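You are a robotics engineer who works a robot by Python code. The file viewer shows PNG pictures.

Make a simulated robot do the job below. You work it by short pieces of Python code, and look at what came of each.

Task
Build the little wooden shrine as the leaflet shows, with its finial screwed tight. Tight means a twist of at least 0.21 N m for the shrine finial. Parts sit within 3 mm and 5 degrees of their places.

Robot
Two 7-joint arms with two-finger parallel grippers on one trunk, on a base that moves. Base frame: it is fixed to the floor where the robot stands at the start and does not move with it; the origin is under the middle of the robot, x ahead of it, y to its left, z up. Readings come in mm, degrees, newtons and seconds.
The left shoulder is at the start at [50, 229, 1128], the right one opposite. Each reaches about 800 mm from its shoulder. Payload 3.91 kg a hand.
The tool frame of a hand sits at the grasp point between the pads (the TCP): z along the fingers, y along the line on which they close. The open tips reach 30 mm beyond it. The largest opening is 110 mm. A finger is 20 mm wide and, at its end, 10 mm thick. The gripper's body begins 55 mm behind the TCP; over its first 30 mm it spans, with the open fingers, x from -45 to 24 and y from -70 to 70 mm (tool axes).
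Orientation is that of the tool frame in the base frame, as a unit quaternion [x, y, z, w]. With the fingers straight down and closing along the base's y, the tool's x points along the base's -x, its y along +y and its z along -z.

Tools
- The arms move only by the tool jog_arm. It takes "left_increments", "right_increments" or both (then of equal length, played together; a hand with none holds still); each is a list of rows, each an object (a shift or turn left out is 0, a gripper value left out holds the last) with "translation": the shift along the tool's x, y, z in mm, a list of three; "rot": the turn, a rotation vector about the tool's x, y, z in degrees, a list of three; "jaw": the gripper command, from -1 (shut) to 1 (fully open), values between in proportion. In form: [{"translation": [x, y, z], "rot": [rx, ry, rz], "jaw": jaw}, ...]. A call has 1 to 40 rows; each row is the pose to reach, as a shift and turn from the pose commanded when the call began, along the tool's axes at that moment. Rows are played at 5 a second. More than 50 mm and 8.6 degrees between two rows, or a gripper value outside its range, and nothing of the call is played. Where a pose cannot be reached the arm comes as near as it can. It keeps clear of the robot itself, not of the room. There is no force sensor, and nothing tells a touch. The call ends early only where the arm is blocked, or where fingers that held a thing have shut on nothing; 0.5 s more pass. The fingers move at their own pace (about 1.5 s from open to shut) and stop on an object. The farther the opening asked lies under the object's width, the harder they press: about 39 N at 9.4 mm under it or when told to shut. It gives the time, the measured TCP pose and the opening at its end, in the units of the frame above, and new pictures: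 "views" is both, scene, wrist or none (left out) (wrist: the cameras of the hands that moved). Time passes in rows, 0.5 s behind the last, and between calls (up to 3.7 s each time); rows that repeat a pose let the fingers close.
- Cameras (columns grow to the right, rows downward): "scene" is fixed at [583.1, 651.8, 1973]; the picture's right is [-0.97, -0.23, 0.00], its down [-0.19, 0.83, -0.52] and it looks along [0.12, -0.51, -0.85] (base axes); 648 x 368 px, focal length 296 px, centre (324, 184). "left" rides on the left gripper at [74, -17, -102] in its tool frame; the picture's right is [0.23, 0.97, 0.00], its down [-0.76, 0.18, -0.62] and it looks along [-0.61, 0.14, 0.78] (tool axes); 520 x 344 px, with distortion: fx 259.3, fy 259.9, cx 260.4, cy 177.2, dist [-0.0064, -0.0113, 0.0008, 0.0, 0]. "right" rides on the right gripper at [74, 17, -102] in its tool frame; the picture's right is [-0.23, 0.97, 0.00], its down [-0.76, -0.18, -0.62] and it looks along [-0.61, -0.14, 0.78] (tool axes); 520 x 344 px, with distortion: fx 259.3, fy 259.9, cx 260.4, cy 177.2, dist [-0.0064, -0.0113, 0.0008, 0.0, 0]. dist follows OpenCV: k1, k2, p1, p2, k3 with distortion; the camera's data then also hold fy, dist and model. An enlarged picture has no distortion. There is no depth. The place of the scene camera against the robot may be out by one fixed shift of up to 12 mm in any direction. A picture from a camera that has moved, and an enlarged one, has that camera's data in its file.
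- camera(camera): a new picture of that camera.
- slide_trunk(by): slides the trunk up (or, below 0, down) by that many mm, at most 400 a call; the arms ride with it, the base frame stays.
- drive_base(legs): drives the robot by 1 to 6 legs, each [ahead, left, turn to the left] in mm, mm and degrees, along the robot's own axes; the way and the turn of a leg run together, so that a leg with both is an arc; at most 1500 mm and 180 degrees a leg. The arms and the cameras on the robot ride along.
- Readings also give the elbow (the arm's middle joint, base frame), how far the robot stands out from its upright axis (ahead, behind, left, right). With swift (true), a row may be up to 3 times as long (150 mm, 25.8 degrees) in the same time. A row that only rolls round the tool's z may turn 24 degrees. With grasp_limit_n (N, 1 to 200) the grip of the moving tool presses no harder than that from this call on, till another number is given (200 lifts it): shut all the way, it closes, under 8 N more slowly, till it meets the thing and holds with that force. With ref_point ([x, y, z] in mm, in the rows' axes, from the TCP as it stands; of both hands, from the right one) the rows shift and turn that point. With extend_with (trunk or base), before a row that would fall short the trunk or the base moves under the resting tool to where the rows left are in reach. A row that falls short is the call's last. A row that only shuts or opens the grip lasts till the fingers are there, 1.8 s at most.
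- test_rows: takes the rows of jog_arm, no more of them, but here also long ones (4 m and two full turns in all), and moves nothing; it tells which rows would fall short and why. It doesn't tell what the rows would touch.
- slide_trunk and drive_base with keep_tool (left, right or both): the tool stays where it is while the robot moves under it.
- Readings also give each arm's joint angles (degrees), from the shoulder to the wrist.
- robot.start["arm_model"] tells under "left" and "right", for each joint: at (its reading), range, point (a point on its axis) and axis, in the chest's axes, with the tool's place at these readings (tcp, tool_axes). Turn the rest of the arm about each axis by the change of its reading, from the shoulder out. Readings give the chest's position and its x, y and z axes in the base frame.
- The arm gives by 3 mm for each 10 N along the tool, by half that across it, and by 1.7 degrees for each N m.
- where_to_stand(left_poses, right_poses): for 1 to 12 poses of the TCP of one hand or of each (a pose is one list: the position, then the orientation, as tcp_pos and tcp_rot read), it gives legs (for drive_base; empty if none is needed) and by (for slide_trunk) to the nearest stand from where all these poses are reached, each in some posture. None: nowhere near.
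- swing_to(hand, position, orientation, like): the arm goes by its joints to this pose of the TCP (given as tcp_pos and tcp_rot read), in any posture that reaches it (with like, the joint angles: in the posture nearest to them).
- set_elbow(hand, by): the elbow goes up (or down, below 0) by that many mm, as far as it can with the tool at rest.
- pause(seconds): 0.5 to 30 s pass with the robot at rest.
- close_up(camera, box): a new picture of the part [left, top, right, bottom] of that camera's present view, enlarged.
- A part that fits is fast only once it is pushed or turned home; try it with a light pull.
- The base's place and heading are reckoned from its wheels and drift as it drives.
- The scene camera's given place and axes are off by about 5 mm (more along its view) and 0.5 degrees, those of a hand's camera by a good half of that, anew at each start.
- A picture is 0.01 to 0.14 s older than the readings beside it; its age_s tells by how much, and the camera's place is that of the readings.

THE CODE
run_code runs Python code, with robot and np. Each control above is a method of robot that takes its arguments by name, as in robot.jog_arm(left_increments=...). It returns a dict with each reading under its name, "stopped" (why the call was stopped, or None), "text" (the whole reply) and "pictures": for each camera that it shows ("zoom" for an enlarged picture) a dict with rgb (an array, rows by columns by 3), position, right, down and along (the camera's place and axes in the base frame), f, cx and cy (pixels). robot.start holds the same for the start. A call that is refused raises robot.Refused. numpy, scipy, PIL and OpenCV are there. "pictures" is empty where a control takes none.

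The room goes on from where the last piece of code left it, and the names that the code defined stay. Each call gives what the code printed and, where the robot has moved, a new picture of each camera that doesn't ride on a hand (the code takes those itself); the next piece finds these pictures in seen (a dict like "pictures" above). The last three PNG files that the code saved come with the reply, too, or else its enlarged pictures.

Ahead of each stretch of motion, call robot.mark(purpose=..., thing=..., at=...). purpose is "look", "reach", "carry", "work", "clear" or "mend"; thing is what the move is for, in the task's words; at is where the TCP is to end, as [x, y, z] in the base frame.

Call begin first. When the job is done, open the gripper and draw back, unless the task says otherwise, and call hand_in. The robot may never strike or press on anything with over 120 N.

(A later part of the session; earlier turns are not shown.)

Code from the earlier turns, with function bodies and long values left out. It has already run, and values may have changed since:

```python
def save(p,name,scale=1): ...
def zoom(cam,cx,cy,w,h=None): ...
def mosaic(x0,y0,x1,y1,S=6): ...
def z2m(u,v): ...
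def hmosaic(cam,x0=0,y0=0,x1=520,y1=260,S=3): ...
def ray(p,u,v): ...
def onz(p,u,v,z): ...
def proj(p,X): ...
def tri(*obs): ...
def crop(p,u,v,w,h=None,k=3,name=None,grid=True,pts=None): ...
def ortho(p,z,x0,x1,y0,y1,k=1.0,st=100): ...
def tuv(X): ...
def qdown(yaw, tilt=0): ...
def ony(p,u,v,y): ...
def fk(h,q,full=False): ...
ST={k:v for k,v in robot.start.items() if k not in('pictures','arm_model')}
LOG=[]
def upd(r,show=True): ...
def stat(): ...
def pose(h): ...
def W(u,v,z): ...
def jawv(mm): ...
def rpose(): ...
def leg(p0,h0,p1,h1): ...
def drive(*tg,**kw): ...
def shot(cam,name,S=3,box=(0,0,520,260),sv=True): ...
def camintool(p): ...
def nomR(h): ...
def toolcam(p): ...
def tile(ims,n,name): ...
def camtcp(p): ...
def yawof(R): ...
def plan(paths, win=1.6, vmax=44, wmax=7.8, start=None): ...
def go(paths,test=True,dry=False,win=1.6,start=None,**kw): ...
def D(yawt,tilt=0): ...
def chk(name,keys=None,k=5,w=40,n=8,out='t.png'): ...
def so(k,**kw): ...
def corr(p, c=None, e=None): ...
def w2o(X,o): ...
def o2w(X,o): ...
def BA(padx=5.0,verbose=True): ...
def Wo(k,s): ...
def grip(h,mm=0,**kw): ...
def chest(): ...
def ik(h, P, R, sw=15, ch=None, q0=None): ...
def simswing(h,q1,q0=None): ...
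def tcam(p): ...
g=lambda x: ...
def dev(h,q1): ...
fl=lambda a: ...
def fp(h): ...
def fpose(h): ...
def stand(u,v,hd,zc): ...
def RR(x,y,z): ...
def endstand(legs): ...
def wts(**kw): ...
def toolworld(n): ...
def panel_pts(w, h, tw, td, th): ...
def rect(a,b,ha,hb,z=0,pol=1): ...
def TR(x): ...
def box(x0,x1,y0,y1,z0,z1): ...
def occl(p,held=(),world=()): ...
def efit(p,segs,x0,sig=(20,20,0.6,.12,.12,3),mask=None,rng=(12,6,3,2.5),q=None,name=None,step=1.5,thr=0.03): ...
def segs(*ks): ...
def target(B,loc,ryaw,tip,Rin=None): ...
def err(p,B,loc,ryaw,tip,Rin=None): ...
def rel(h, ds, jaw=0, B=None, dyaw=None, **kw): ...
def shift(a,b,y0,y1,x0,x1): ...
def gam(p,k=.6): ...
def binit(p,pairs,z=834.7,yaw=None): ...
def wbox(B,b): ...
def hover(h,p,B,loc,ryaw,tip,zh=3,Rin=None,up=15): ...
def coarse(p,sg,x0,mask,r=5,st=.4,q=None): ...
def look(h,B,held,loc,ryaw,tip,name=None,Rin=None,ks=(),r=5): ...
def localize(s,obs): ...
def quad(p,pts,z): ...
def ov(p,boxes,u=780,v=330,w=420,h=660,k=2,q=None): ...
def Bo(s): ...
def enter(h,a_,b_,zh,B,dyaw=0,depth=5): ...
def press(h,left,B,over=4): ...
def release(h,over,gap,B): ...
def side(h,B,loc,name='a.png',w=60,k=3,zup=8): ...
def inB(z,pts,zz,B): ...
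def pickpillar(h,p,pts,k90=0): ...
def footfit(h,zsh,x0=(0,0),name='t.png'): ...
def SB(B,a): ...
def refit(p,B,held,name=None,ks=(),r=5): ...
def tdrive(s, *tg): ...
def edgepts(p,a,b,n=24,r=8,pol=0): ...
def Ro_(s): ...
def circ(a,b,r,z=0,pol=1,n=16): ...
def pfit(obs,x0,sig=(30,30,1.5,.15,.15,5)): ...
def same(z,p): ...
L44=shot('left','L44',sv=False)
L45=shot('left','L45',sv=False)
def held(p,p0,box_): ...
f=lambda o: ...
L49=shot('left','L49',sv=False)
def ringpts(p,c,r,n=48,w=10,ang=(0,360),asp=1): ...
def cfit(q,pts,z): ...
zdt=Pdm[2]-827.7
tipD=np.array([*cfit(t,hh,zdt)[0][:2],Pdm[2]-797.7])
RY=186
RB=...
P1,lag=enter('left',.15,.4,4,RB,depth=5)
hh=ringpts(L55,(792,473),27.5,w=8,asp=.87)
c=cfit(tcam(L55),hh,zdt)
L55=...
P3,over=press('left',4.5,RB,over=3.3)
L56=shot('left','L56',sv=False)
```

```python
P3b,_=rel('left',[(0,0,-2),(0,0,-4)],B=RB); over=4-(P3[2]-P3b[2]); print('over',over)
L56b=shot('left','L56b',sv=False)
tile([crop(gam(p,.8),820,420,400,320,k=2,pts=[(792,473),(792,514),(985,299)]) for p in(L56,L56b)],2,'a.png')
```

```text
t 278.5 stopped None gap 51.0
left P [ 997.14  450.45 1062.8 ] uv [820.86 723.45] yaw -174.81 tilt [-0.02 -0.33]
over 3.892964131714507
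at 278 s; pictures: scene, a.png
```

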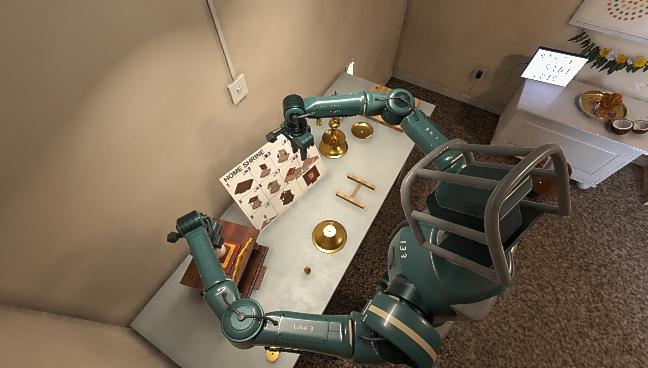

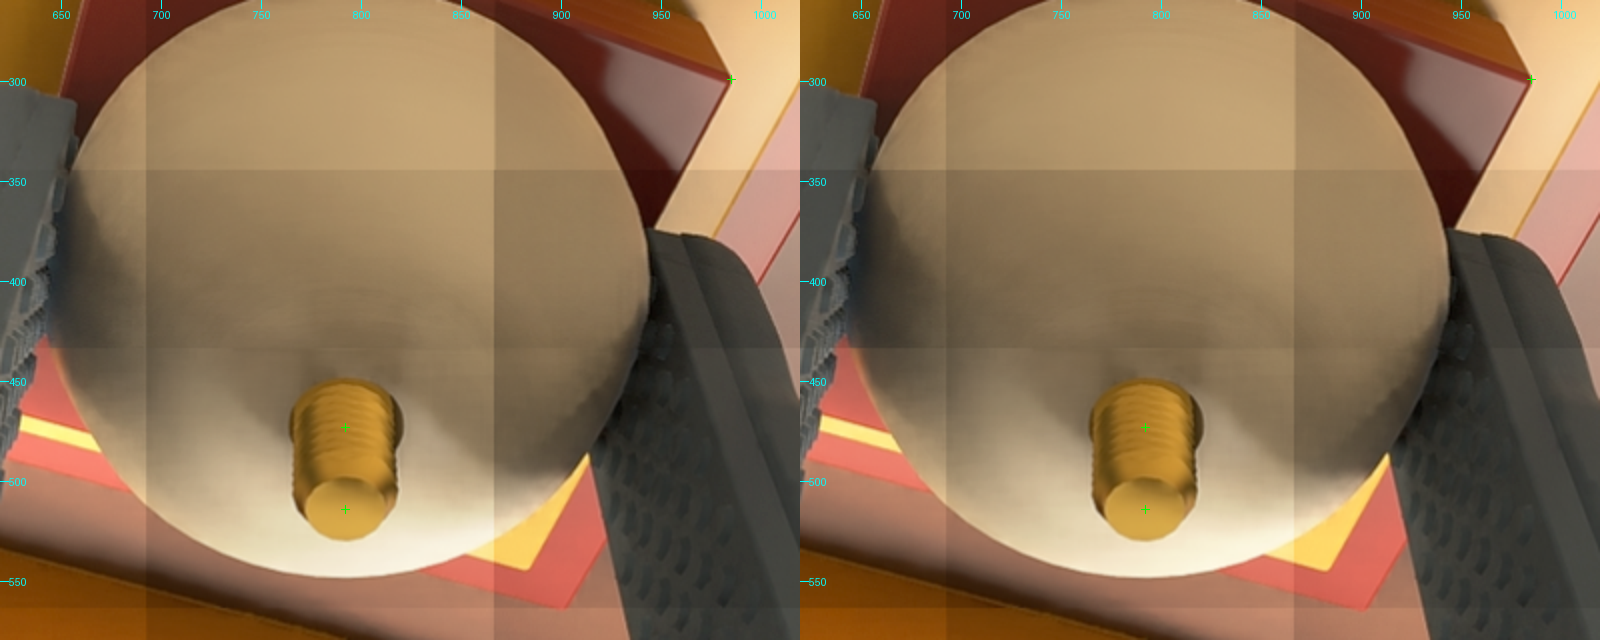

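```python
robot.mark(purpose='clear',thing='dome',at=fl(P3+[0,0,55]))
release('left',over,68,RB)
L57=shot('left','L57',sv=False)
Pf=np.array([724.6,382.4,832.])
robot.mark(purpose='reach',thing='shrine finial',at=fl(Pf))
P0,_=fpose('left'); Pe=np.array([*Pf[:2],915]); mid=P0+(Pe-P0)*.68; mid[2]=1102
r=go({'left':[dict(d=[0,0,56],v=26,jaw=68),dict(P=mid,R=D(222),jaw=50),dict(P=Pe,R=D(240))]})
L58=shot('left','L58',sv=False); crop(gam(L58,.8),780,390,1560,780,k=1,name='b.png',pts=[proj(corr(L58),[*Pf[:2],z]) for z in (797.7,852.3)])
Sq2=shot('scene','Sq2',S=6,box=(168,200,288,320),sv=False); save(gam(Sq2,.7),'c.png',1.5)
```

```text
t 279.3 stopped None gap 68.1
left P [ 997.35  450.34 1060.46] uv [821.1 723.4] yaw -174.83 tilt [-0.01 -0.2 ]
rows 13
t 282.4 stopped None robot [323.7, 394.9, -22.1] uv [ 195.37  475.14 1268.  ] out [630.0, 295.0, 468.0, 364.0]
  left [724.8 381.2 915.5] uv [580.87 577.27] yaw -136.93 zdir(deg) [0.06 0.15] gap 50.1 q [83.3, 36.8, -113.5, 112.0, -106.5, 67.1, 144.8] elb uv [ 534.55  849.57 1228.4 ]
  right [ 818.4   90.4 1176.5] uv [755.75 326.78] yaw -122.36 zdir(deg) [-0.21  0.15] gap 33.7 q [106.1, 15.9, -100.4, 61.1, -73.6, 92.6, -35.3] elb uv [ 512.2   152.15 1346.  ]
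at 282 s; pictures: scene, b.png, c.png
```

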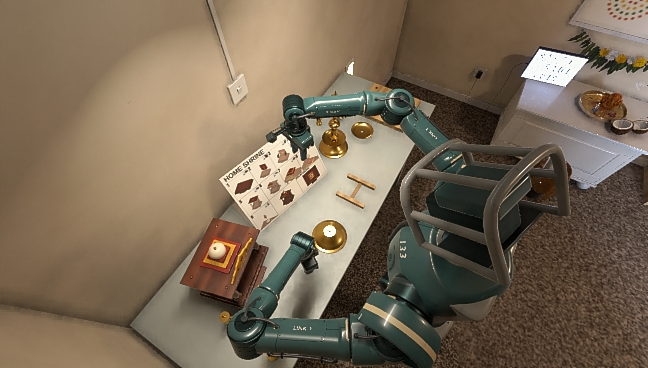

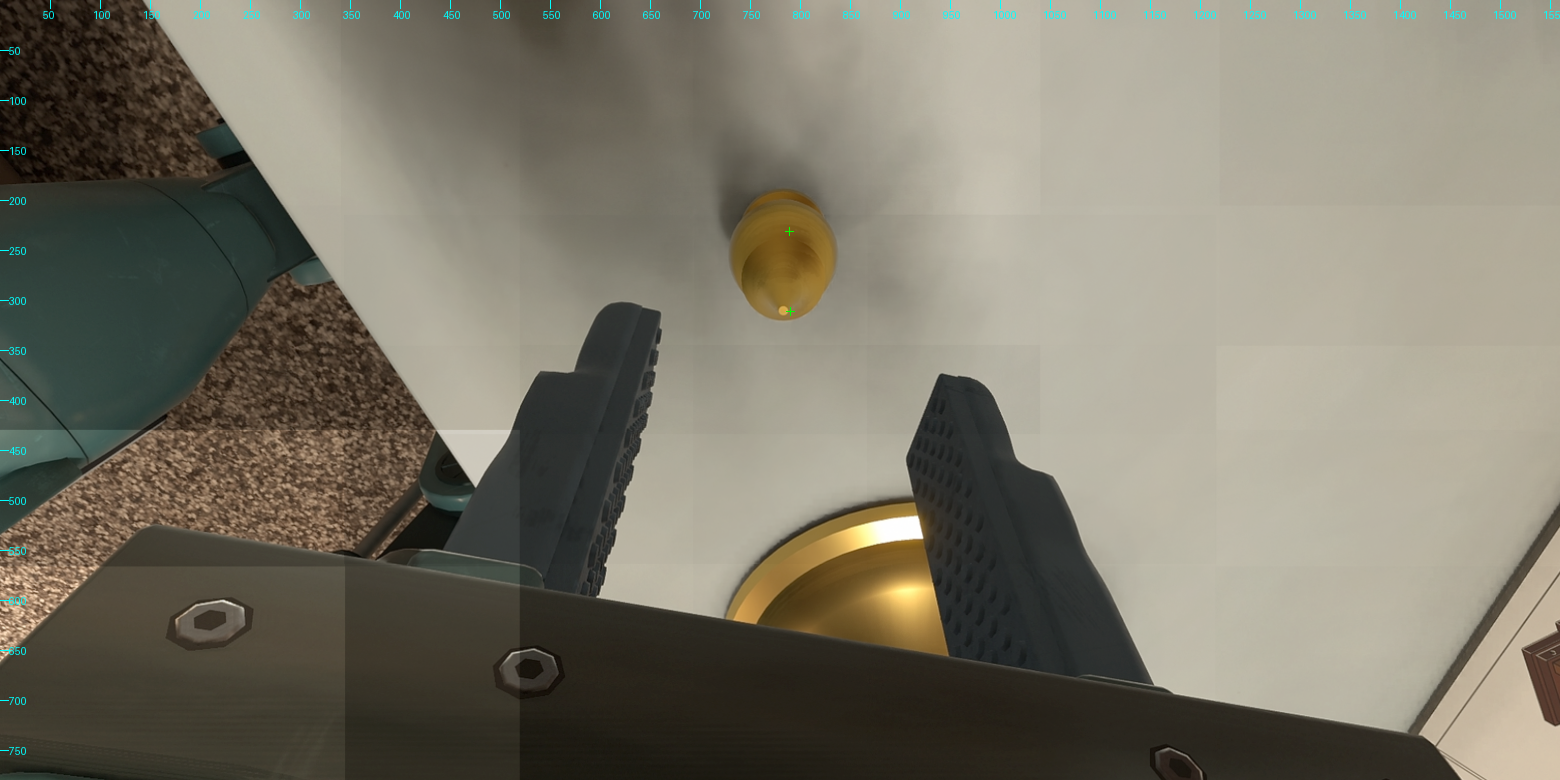

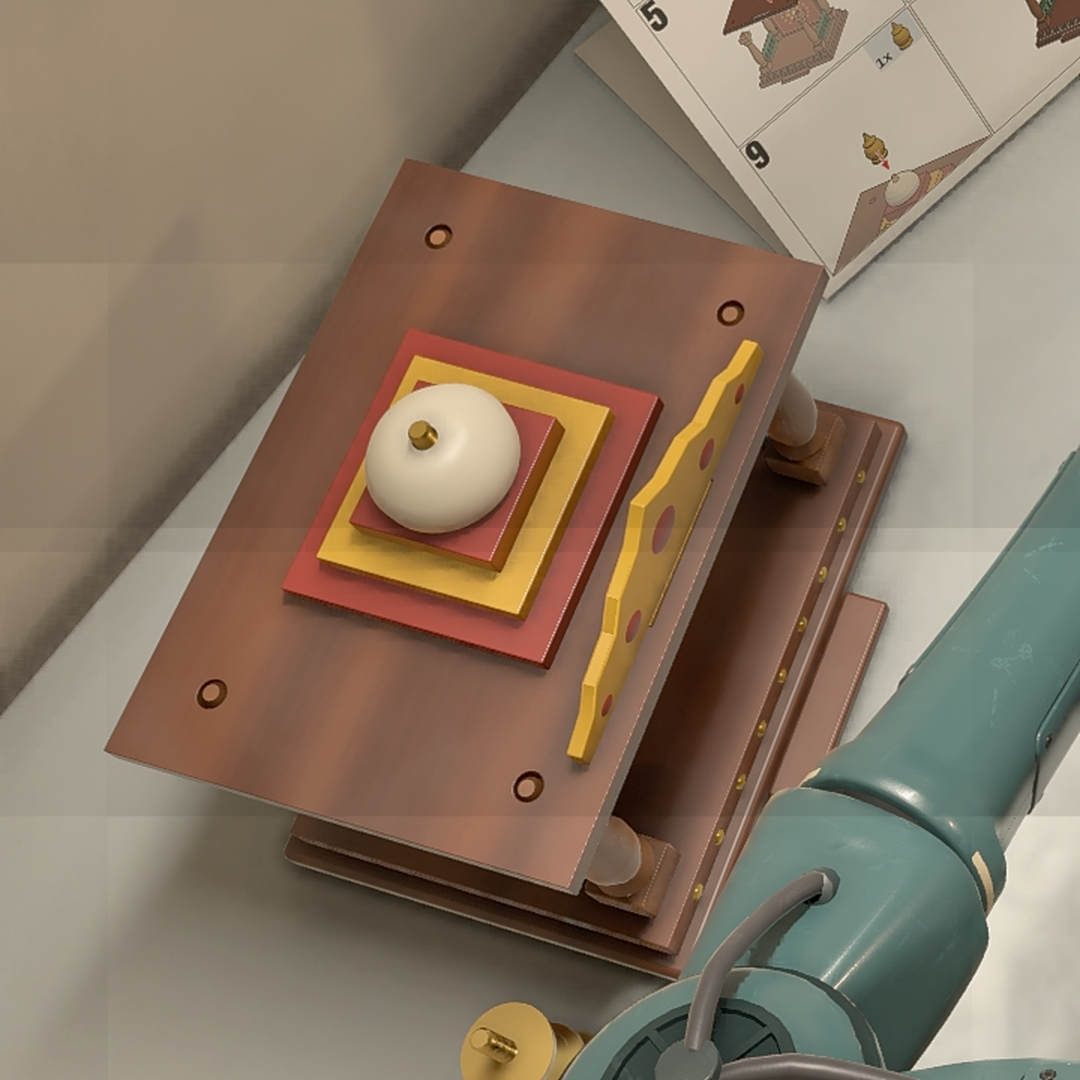

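```python
q=corr(L58)
T,res=tri((q,783.3,310.8),(corr(L49),1267.5,583),(corr(L45),1436,98),(corr(L44),1228,156)); print(T,res)
for zz in (851,852.5,854): print(onz(q,783.3,310.8,zz))
z=same(shot('left','zf',S=6,box=(231,55,291,115),sv=False),L58)
def rings(q,c,prof,n=16): return [proj(q,[c[0]+r*np.cos(a),c[1]+r*np.sin(a),797.7+h]) for r,h in prof for a in np.arange(n)*2*np.pi/n]
prof=[(12,1.5),(14,20),(9.5,37)]
ims=[]
for p,uv,w in [(L58,(783.3,310.8),150),(L49,(1267.5,583),150),(L45,(1436,98),150)]:
    qq=corr(p); c=onz(qq,*uv,852.5); u=proj(qq,[*c[:2],822]); ims.append(crop(gam(p,.7),*u,w,w,k=5,pts=rings(qq,c,prof)))
ims.append(crop(gam(z,.7),180,180,360,360,k=2.08))
tile(ims,2,'a.png')
```

```text
[723.97 382.54 851.51] [0.93 1.66 0.86 0.75]
[723.04 382.83 851.  ]
[723.39 383.35 852.5 ]
[723.73 383.87 854.  ]
at 282 s; pictures: a.png
```

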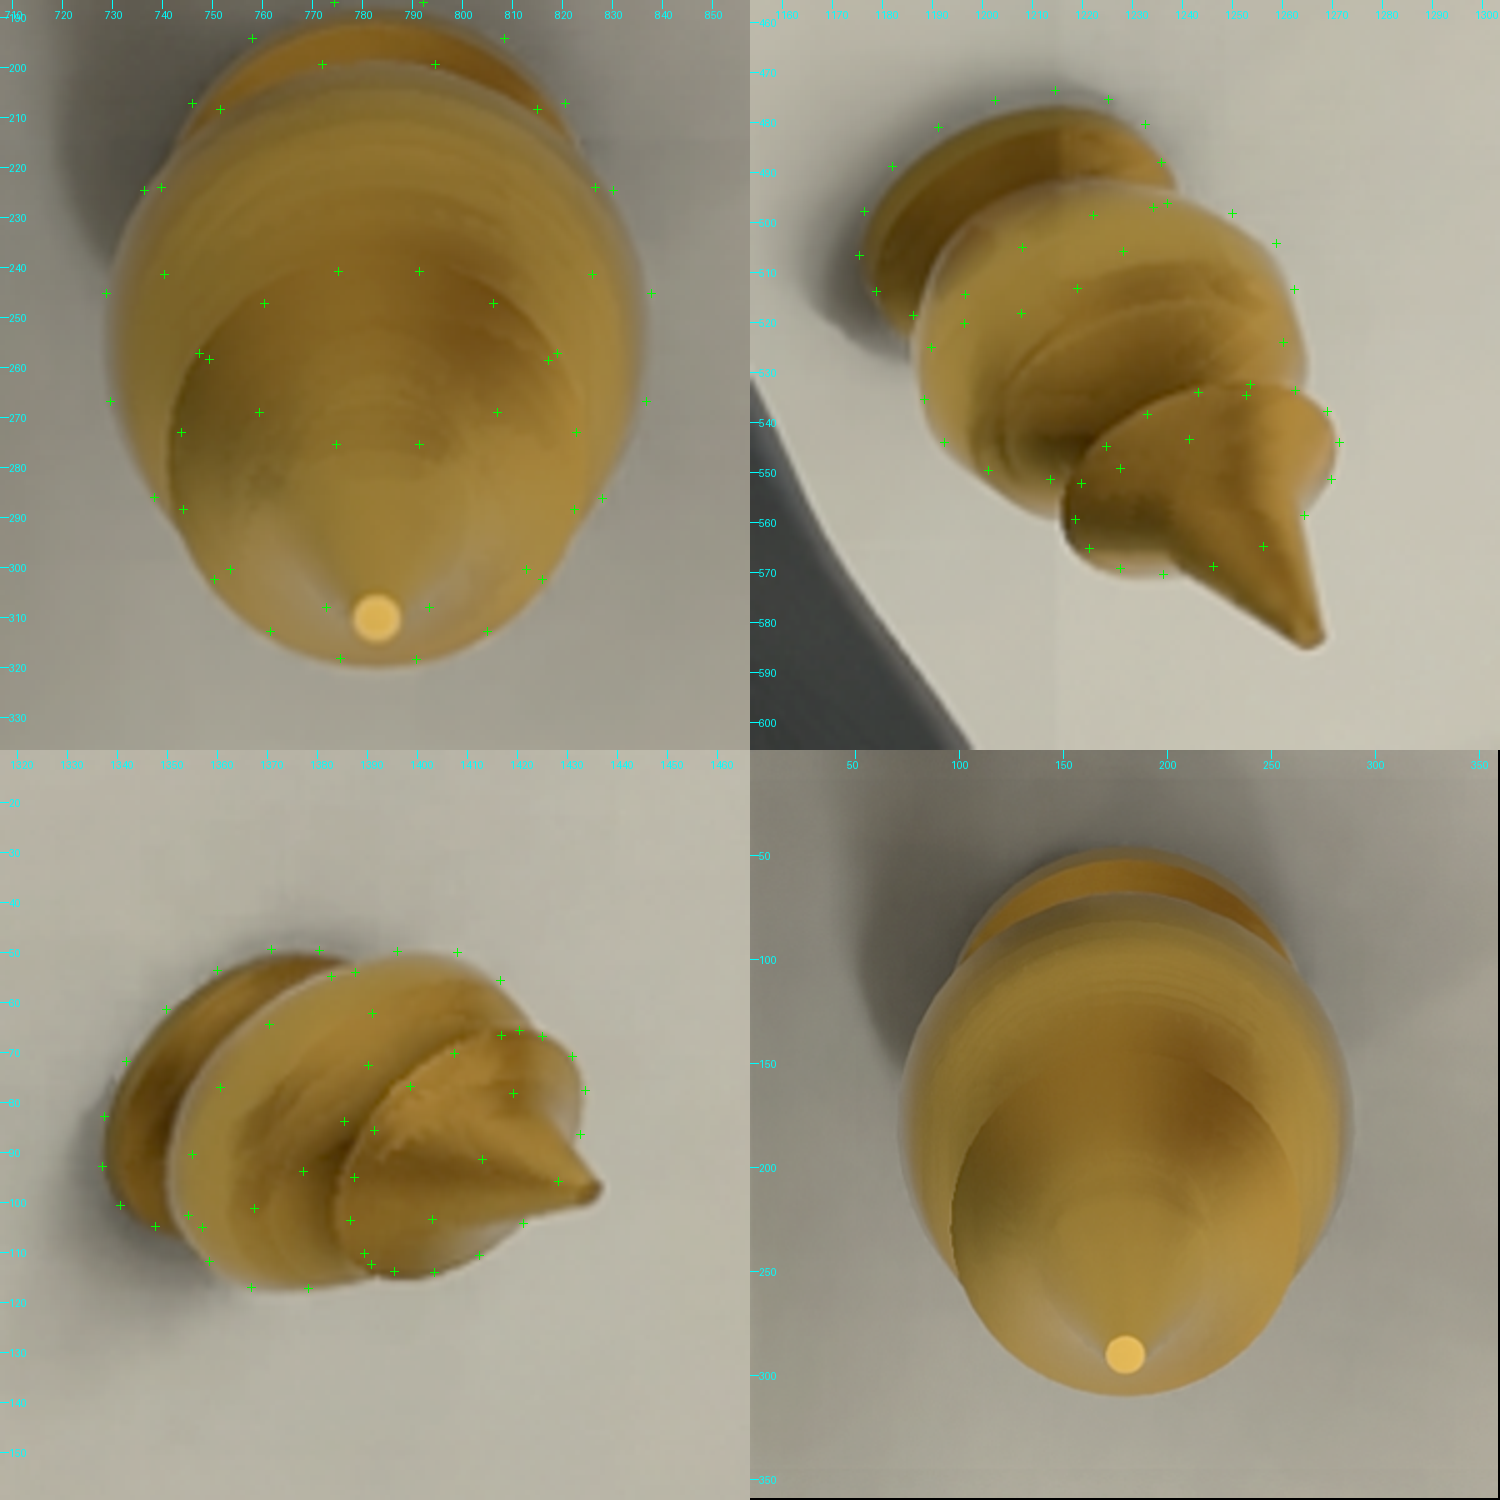

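```python
Pf=np.array([723.2,383.1,832.5])
r=go({'left':[dict(P=Pf+[0,0,45],R=qdown(-137),jaw=44,v=26),dict(P=Pf,v=18)]},start={'left':camtcp(L58)})
L59=shot('left','L59',sv=False); Pq,_=fp('left'); zf=Pq[2]-797.7
PROF=[(11.5,1.),(14,19),(10,36),(1,54)]
def trings(p,c,zf,n=16): return [proj(tcam(p),[c[0]+r*np.cos(a),c[1]+r*np.sin(a),zf-h]) for r,h in PROF for a in np.arange(n if r>2 else 4)*2*np.pi/(n if r>2 else 4)]
crop(gam(L59,.8),790,450,440,340,k=3.2,name='a.png',pts=trings(L59,(0,0),zf))
```

```text
rows 6
t 284.1 stopped None robot [323.7, 394.9, -22.1] uv [ 195.27  475.11 1268.5 ] out [630.0, 295.0, 451.0, 364.0]
  left [725.1 383.7 832.2] uv [580.42 579.74] yaw -137.04 zdir(deg) [-0.04  0.11] gap 44.0 q [73.8, 32.8, -117.1, 101.8, -113.9, 59.4, 144.1] elb uv [ 533.76  829.35 1182.7 ]
  right [ 818.3   90.3 1176.5] uv [755.69 326.66] yaw -122.51 zdir(deg) [-0.16  0.05] gap 33.7 q [106.1, 15.9, -100.4, 61.1, -73.6, 92.6, -35.3] elb uv [ 511.56  151.85 1348.2 ]
left P [724.33 383.52 832.81] uv [579.74 579.34] yaw -137.03 tilt [0.   0.13]
at 284 s; pictures: scene, a.png
```

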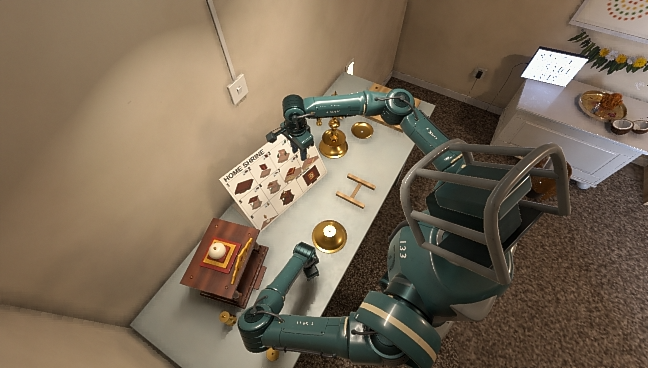

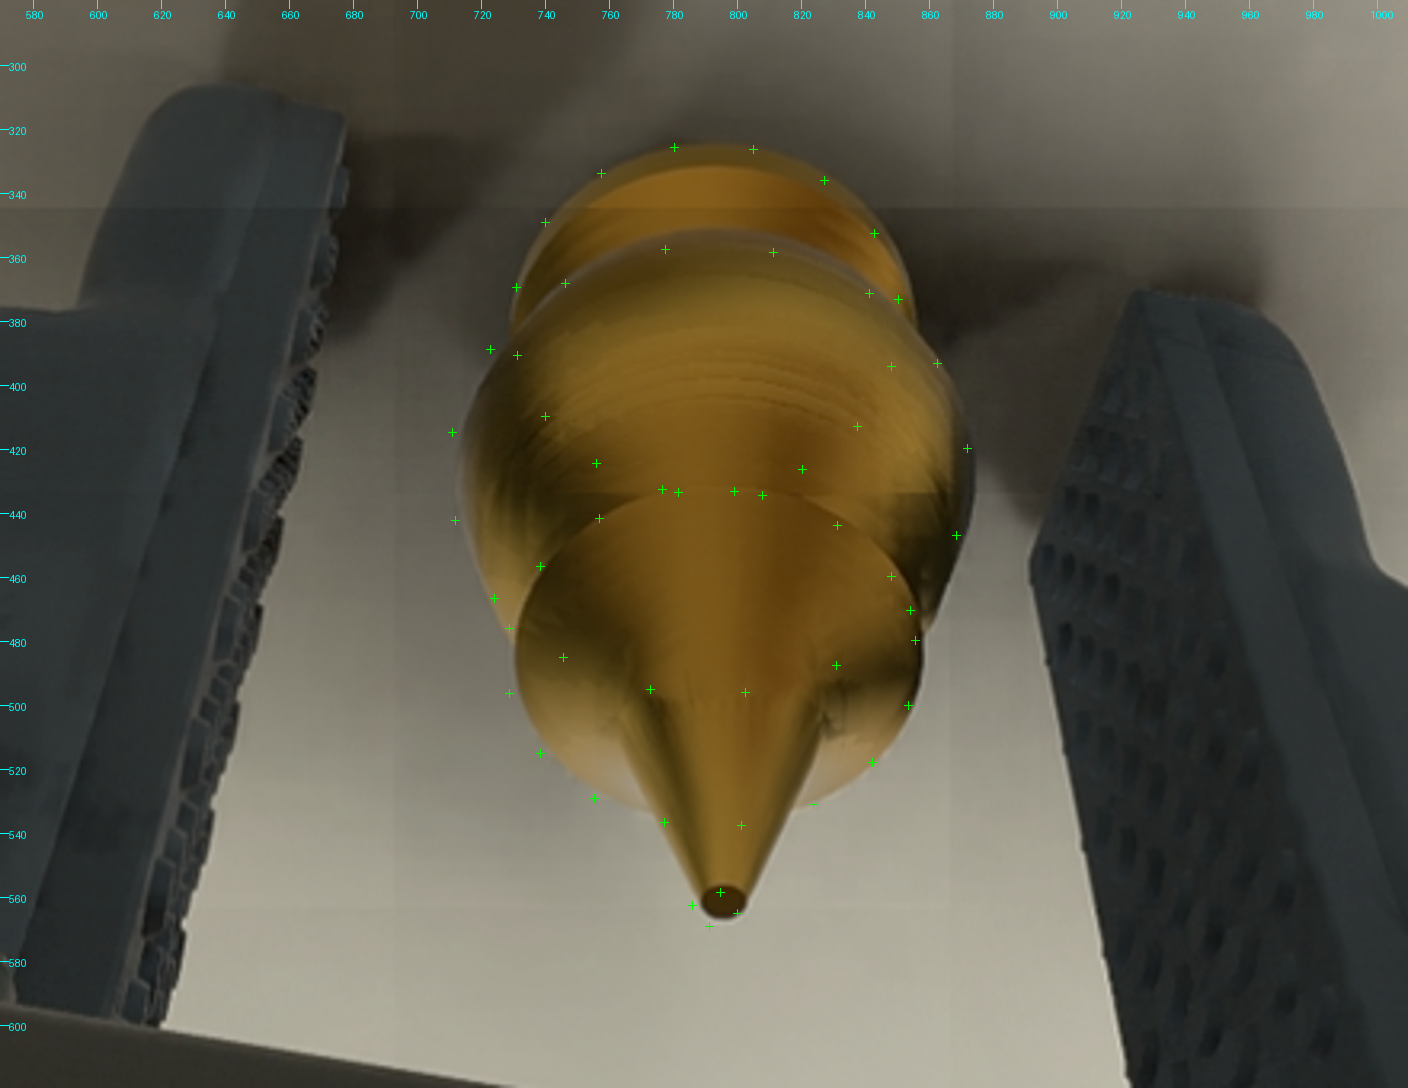

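```python
r=robot.jog_arm(left_increments=[{'jaw':-1,'translation':[.3,.3,0]}]*3,grasp_limit_n=15); upd(r)
L60=shot('left','L60',sv=False); Pq,_=fp('left'); zf=Pq[2]-797.7
crop(gam(L60,.8),790,450,440,340,k=2.5,name='a.png',pts=trings(L60,(0,0),zf))
```

```text
t 285.8 stopped None robot [323.7, 394.9, -22.1] uv [ 195.37  475.14 1268.4 ] out [630.0, 295.0, 452.0, 364.0]
  left [726.  385.1 832.7] uv [580.87 581.35] yaw -136.93 zdir(deg) [ 0.13 -0.32] gap 26.6 q [74.7, 32.8, -118.3, 102.0, -113.8, 58.1, 144.5] elb uv [ 534.11  829.56 1185.6 ]
  right [ 818.4   90.3 1176.5] uv [755.78 326.69] yaw -122.51 zdir(deg) [-0.21  0.15] gap 33.7 q [106.1, 15.9, -100.4, 61.1, -73.6, 92.6, -35.3] elb uv [ 511.56  151.85 1348.2 ]
left P [726.   384.91 832.27] uv [580.92 581.16] yaw -137.02 tilt [ 0.17 -0.4 ]
at 286 s; pictures: scene, a.png
```

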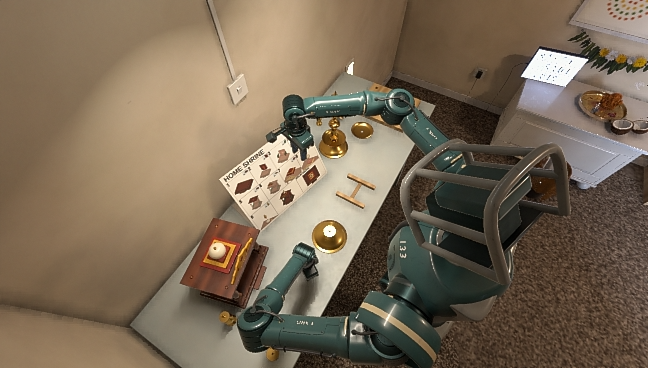

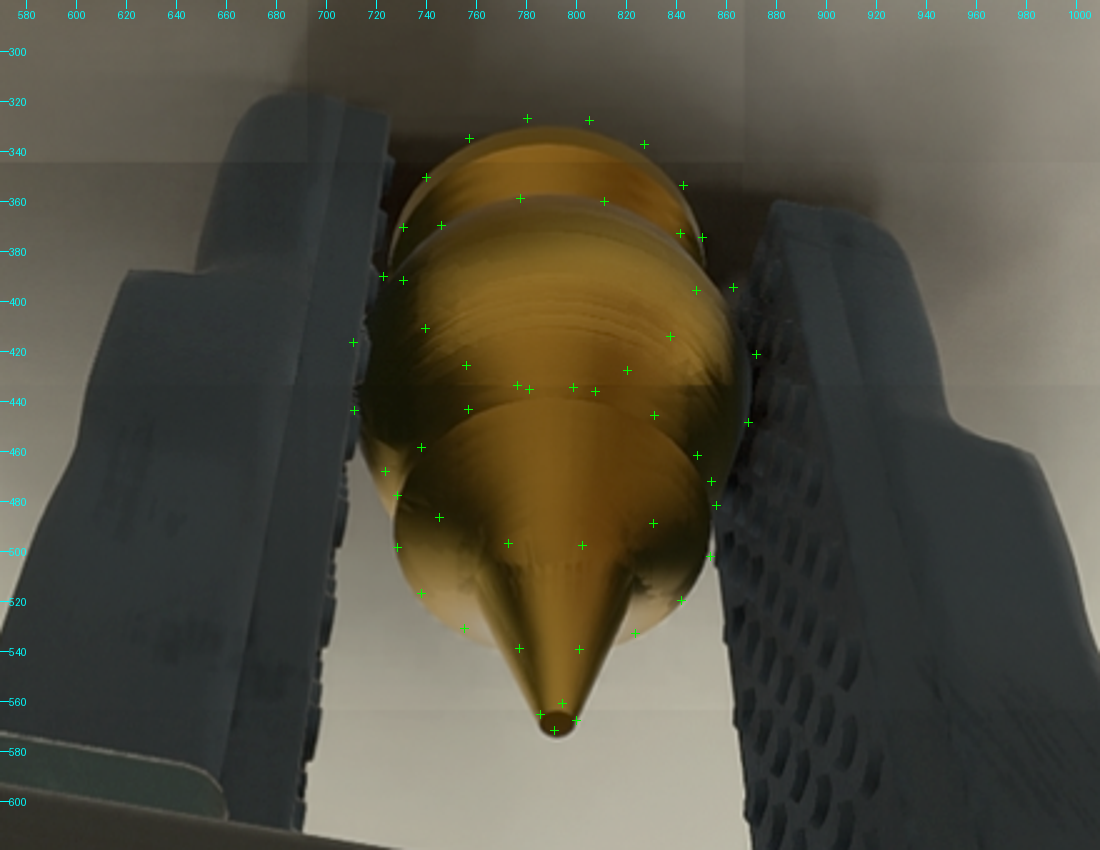

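```python
tipF=np.array([-.8,0,zf]); FY=297
P,R=target(RB,[0,0,74.3+30],FY,tipF)
robot.mark(purpose='carry',thing='shrine finial',at=fl(P-[0,0,31]))
P0,_=fpose('left'); mid=P0+(P-P0)*.42; mid[2]=1100
r=go({'left':[dict(d=[0,0,14],v=8,jaw=0),dict(P=mid,R=qdown(-88),v=36),dict(P=P+[0,0,2],R=R,v=30),dict(P=P,v=8)]})
L61=shot('left','L61',sv=False); e=err(L61,RB,[0,0,74.3],FY,tipF)
FE=[(0,0,74.3)]+[(sa*62,sb*92,0) for sa in(-1,1) for sb in(-1,1)]+[(sa*90,sb*120,0) for sa in(-1,1) for sb in(-1,1)]
uv=[proj(corr(L61),SB(RB,a)) for a in FE]; print(np.c_[FE,uv])
crop(gam(L61,.8),780,390,1560,780,k=1,name='b.png',pts=uv+[(792,569)])
```

```text
rows 17
t 289.7 stopped None robot [323.7, 394.9, -22.1] uv [ 195.37  475.14 1268.1 ] out [658.0, 295.0, 447.0, 364.0]
  left [ 996.3  449.3 1135.5] uv [820.4 722.1] yaw -64.17 zdir(deg) [-0.45  0.15] gap 26.6 q [101.0, 33.6, -101.0, 54.5, -79.6, 91.8, 158.0] elb uv [ 543.07  830.01 1311.4 ]
  right [ 818.4   90.3 1176.5] uv [755.78 326.69] yaw -122.51 zdir(deg) [-0.21  0.15] gap 33.7 q [106.1, 15.9, -100.4, 61.1, -73.6, 92.6, -35.3] elb uv [ 508.43  154.23 1346.  ]
tip error (a,b,z) [ 0.95 -2.27 29.72] yaw err -0.23 tilt [-0.39  0.24]
[[   0.      0.     74.3   791.37  311.99]
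 [ -62.    -92.      0.    456.31  311.58]
 [ -62.     92.      0.    849.55 -339.43]
 [  62.    -92.      0.    757.58  511.99]
 [  62.     92.      0.   1184.7    95.36]
 [ -90.   -120.      0.    337.19  321.65]
 [ -90.    120.      0.    842.08 -669.7 ]
 [  90.   -120.      0.    767.7   588.38]
 [  90.    120.      0.   1336.45   80.85]]
at 290 s; pictures: scene, b.png
```

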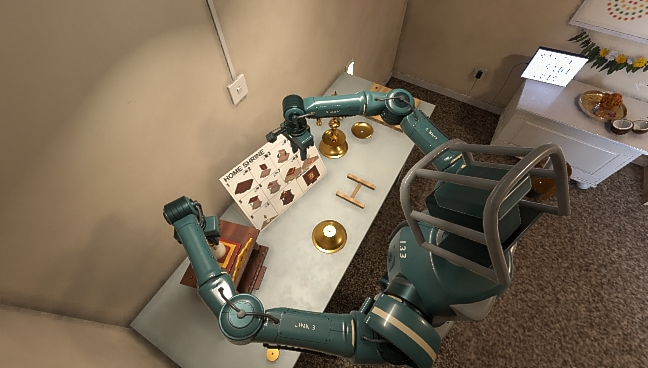

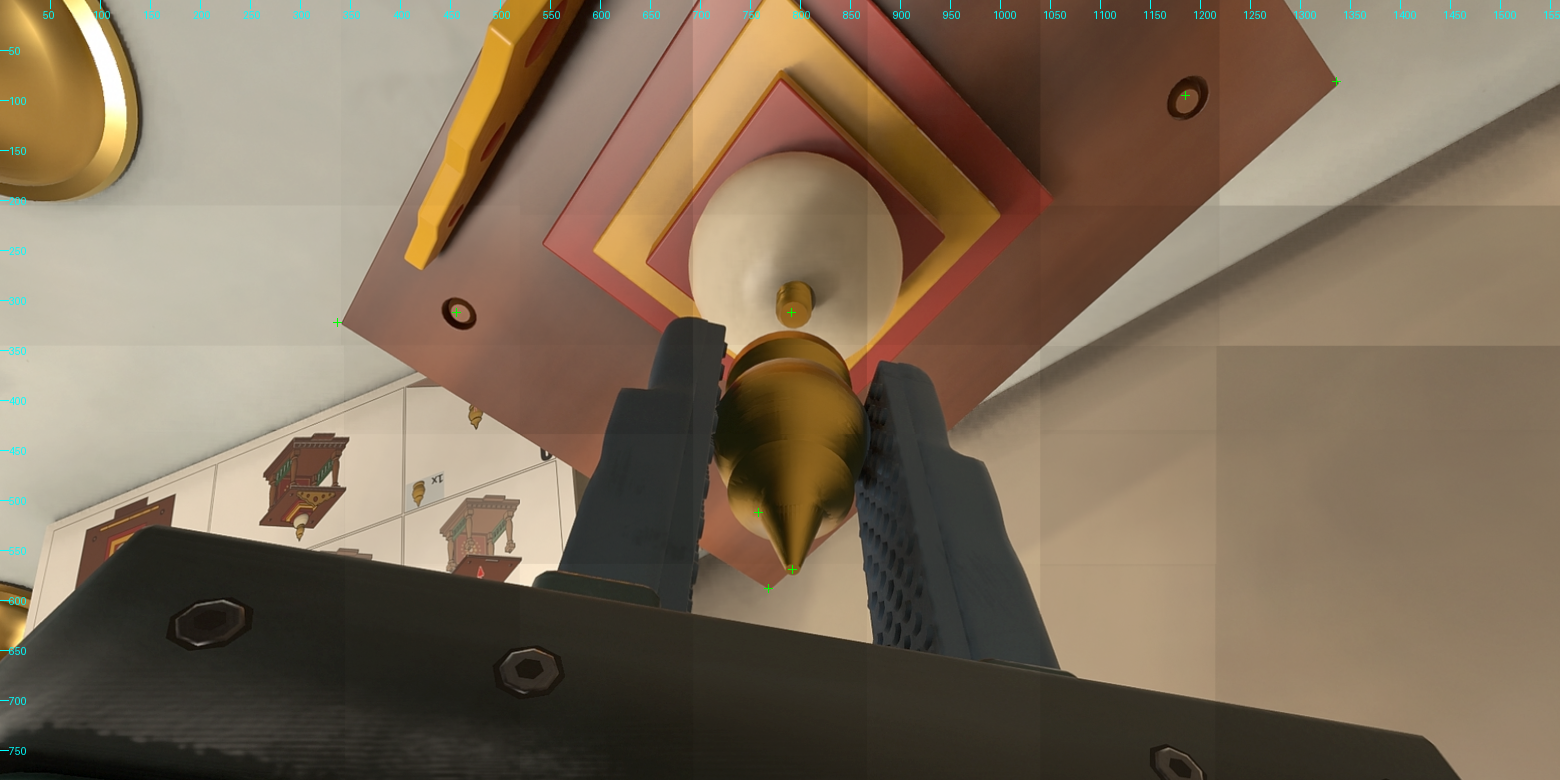

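```python
import cv2
def hmask(w=0):
    m=np.zeros((780,1560),np.uint8)
    cv2.fillPoly(m,[np.array([(0,640),(150,512),(1430,722),(1480,779),(0,779)])],1)
    cv2.fillPoly(m,[np.array([(520-w,600),(610-w,380),(665-w,305),(930+w,345),(995+w,450),(1090+w,690)])],1)
    return m
ROOF=rect(0,0,90,120,pol=0)
ROOF=[(a+(b-a)*i/3,a+(b-a)*(i+1)/3,0) for a,b,_ in ROOF for i in range(3)]+sum([circ(sa*62,sb*92,5.1,pol=1) for sa in(-1,1) for sb in(-1,1)],[])
STEP=rect(0,0,52,52,11,0)+rect(0,0,40,40,22,0)+rect(0,0,28,28,33,0)
def rfit(p,x0,name=None): return efit(p,ROOF,[*x0[:2],997,0,0,x0[5]],sig=(20,20,2,.3,.3,5),mask=hmask(),rng=(12,6,3,2.5),name=name,thr=.02)
RB=rfit(L61,RB,'a.png')
z=same(shot('left','zf',S=6,box=(231,85,297,200),sv=False),L61)
crop(gam(z,.7),198,345,396,690,k=1.8,name='b.png',pts=[proj(corr(z),TR(RB)[0]+TR(RB)[1].apply([0,0,74.3]))]+trings(z,(-.8,0),zf))
e=err(L61,RB,[0,0,74.3],FY,tipF)
```

```text
fit [997.4  450.72 997.21   0.12  -0.02  -0.78] n 229 med 0.01
tip error (a,b,z) [ 0.19 -1.82 29.76] yaw err -0.29 tilt [-0.39  0.24]
at 290 s; pictures: a.png, b.png
```

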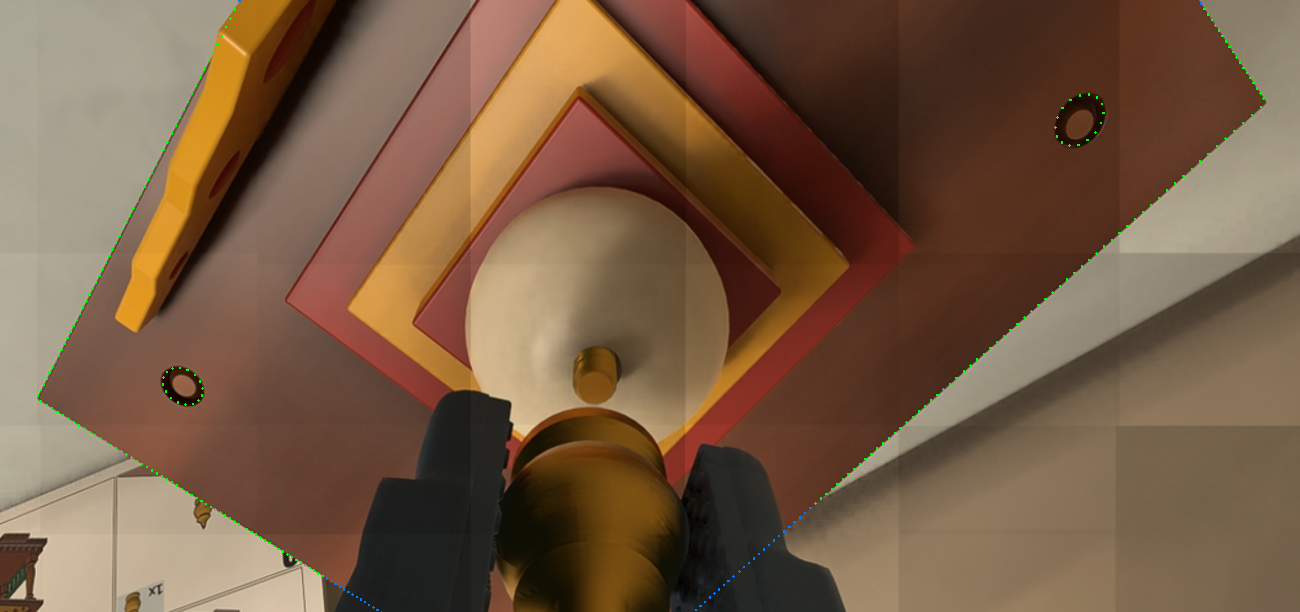

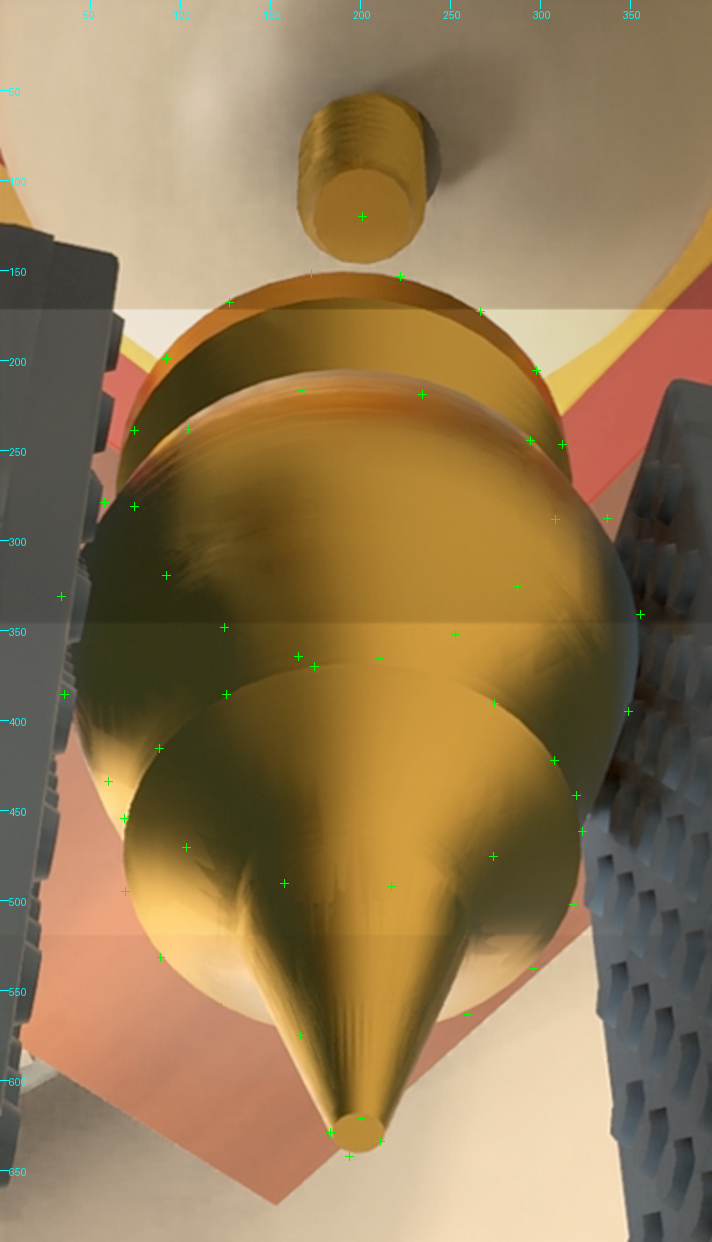

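```python
tipF=np.array([-.7,-.15,zf])
P,R=target(RB,[0,-.15,74.3+2.5],FY,tipF)
r=go({'left':[dict(P=P+[0,0,9],R=R,jaw=0,v=14),dict(P=P,v=7)]},start={'left':camtcp(L61)})
L62=shot('left','L62',sv=False); RB=rfit(L62,RB); e=err(L62,RB,[0,0,74.3],FY,tipF)
print(robot.test_rows(left_increments=[{'rot':[0,0,22.*i],'translation':[0,0,.1*i],'jaw':-1} for i in range(1,15)])['text'])
crop(gam(L62,.8),790,380,600,480,k=2,name='a.png',pts=[(792,569)])
```

```text
rows 4
t 290.8 stopped None robot [323.7, 394.9, -22.1] uv [ 195.46  475.17 1268.1 ] out [656.0, 295.0, 454.0, 364.0]
  left [ 997.   450.1 1108.3] uv [820.83 723.07] yaw -63.50 zdir(deg) [ 0.26 -0.02] gap 26.6 q [98.7, 35.0, -101.3, 56.9, -80.6, 88.4, 159.4] elb uv [ 540.8   839.78 1306.8 ]
  right [ 818.5   90.3 1176.4] uv [755.88 326.72] yaw -122.51 zdir(deg) [-0.21  0.15] gap 33.7 q [106.1, 15.9, -100.4, 61.1, -73.6, 92.6, -35.3] elb uv [ 508.43  154.23 1346.  ]
fit [997.16 450.12 997.04   0.04  -0.03  -0.89] n 225 med 0.00
tip error (a,b,z) [0.11 0.08 3.26] yaw err 0.20 tilt [ 0.16 -0.14]
every row is in reach
at 291 s; pictures: scene, a.png
```

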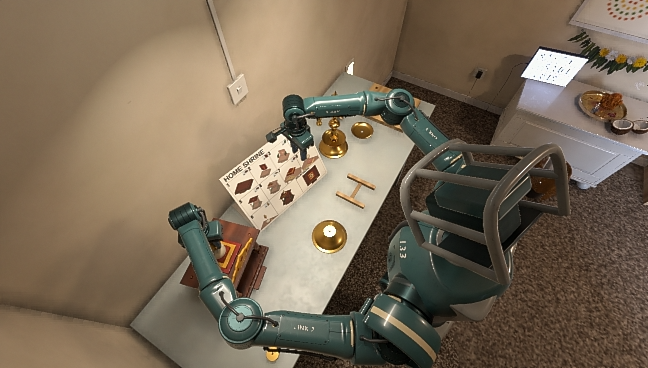

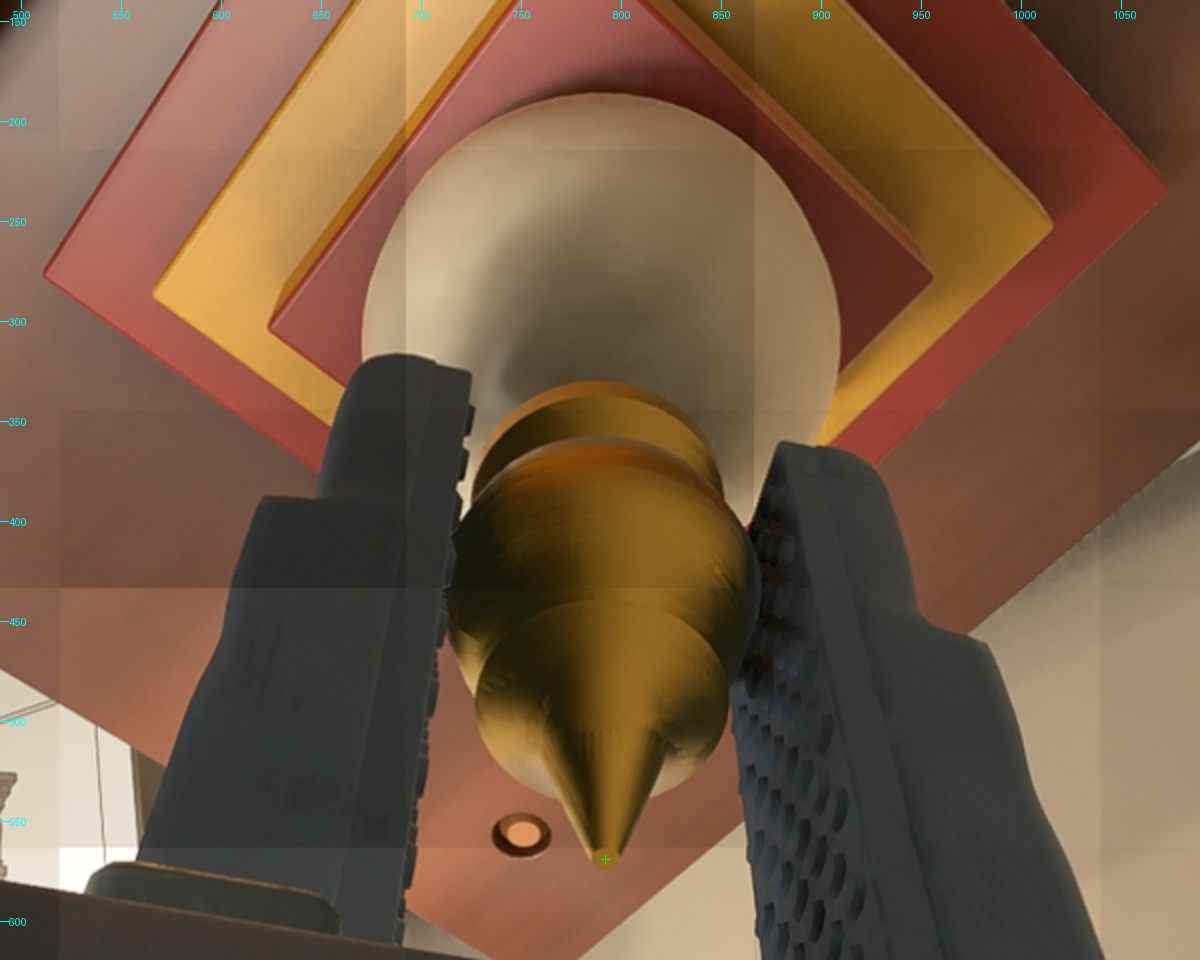

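```python
def tipuv(name='zf'):
    z=shot('left',name,S=6,box=(231,95,297,200),sv=False); return z
def state(nm,show=None):
    global RB
    p=shot('left',nm,sv=False); RB=rfit(p,RB,show); P,R=camtcp(p); t,Rb=TR(RB)
    Pl=Rb.inv().apply(P-t); Rl=Rb.inv()*R
    print('TCP in roof',Pl,'foot',Pl+Rl.apply(tipF),'yaw %.3f'%yawof(Rl),'tilt',np.degrees(Rl.as_matrix()[:2,2]),'j7',ST['left_joint angles'][6],'gap',ST['left_finger_gap'])
    p['Pl'],p['Rl']=Pl,Rl; return p
P1,_=rel('left',[(0,0,-z) for z in (2,4,6,7.3)],B=RB)
L63=state('L63')
crop(gam(L63,.8),790,380,600,480,k=2,name='a.png',pts=[(792,569),(789,330)])
```

```text
t 291.9 stopped None gap 26.6
left P [ 997.52  451.58 1101.21] uv [820.89 724.64] yaw -63.71 tilt [ 0.24 -0.09]
fit [997.28 451.04 997.1    0.1   -0.07  -0.92] n 225 med 0.02
TCP in roof [ -0.32   0.89 104.62] foot [-0.05  0.12 70.05] yaw -62.802 tilt [ 0.15 -0.13] j7 159.4 gap 26.6
at 292 s; pictures: scene, a.png
```

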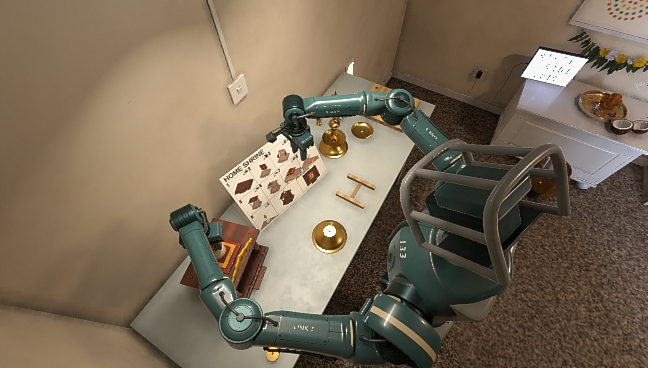

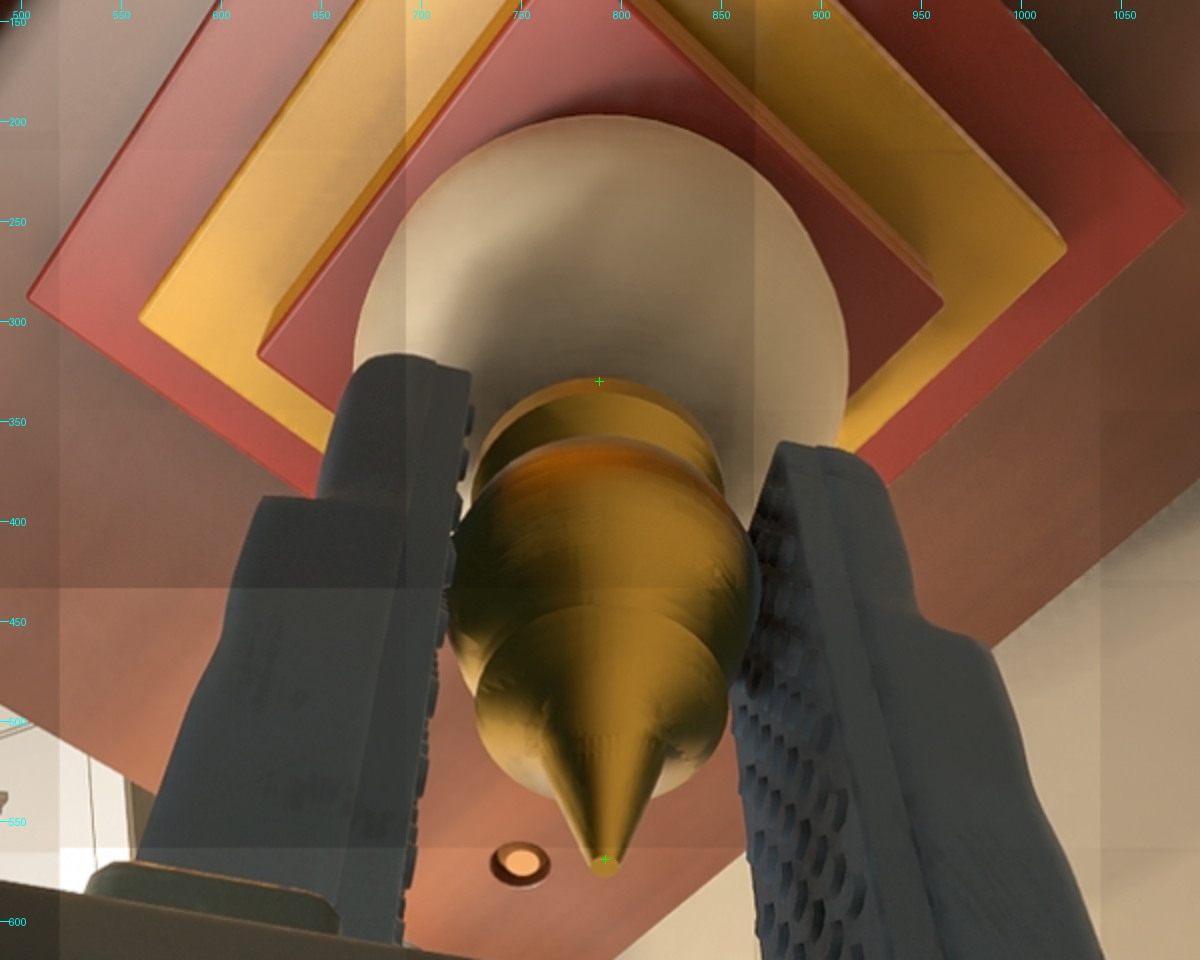

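```python
robot.mark(purpose='work',thing='shrine finial',at=fl(SB(RB,[0,0,63.5+zf])))
r=robot.jog_arm(left_increments=[{'translation':[0,0,z],'jaw':-1} for z in (1.5,3)]); upd(r,False)
L64=state('L64')
crop(gam(L64,.8),790,380,600,480,k=2,name='a.png',pts=[(792,569),(789,330)])
```

```text
fit [997.25 450.33 996.97   0.01  -0.06  -0.81] n 225 med 0.00
TCP in roof [ -0.87   1.29 103.16] foot [-0.59  0.51 68.58] yaw -62.866 tilt [ 0.16 -0.14] j7 159.4 gap 26.7
at 292 s; pictures: scene, a.png
```

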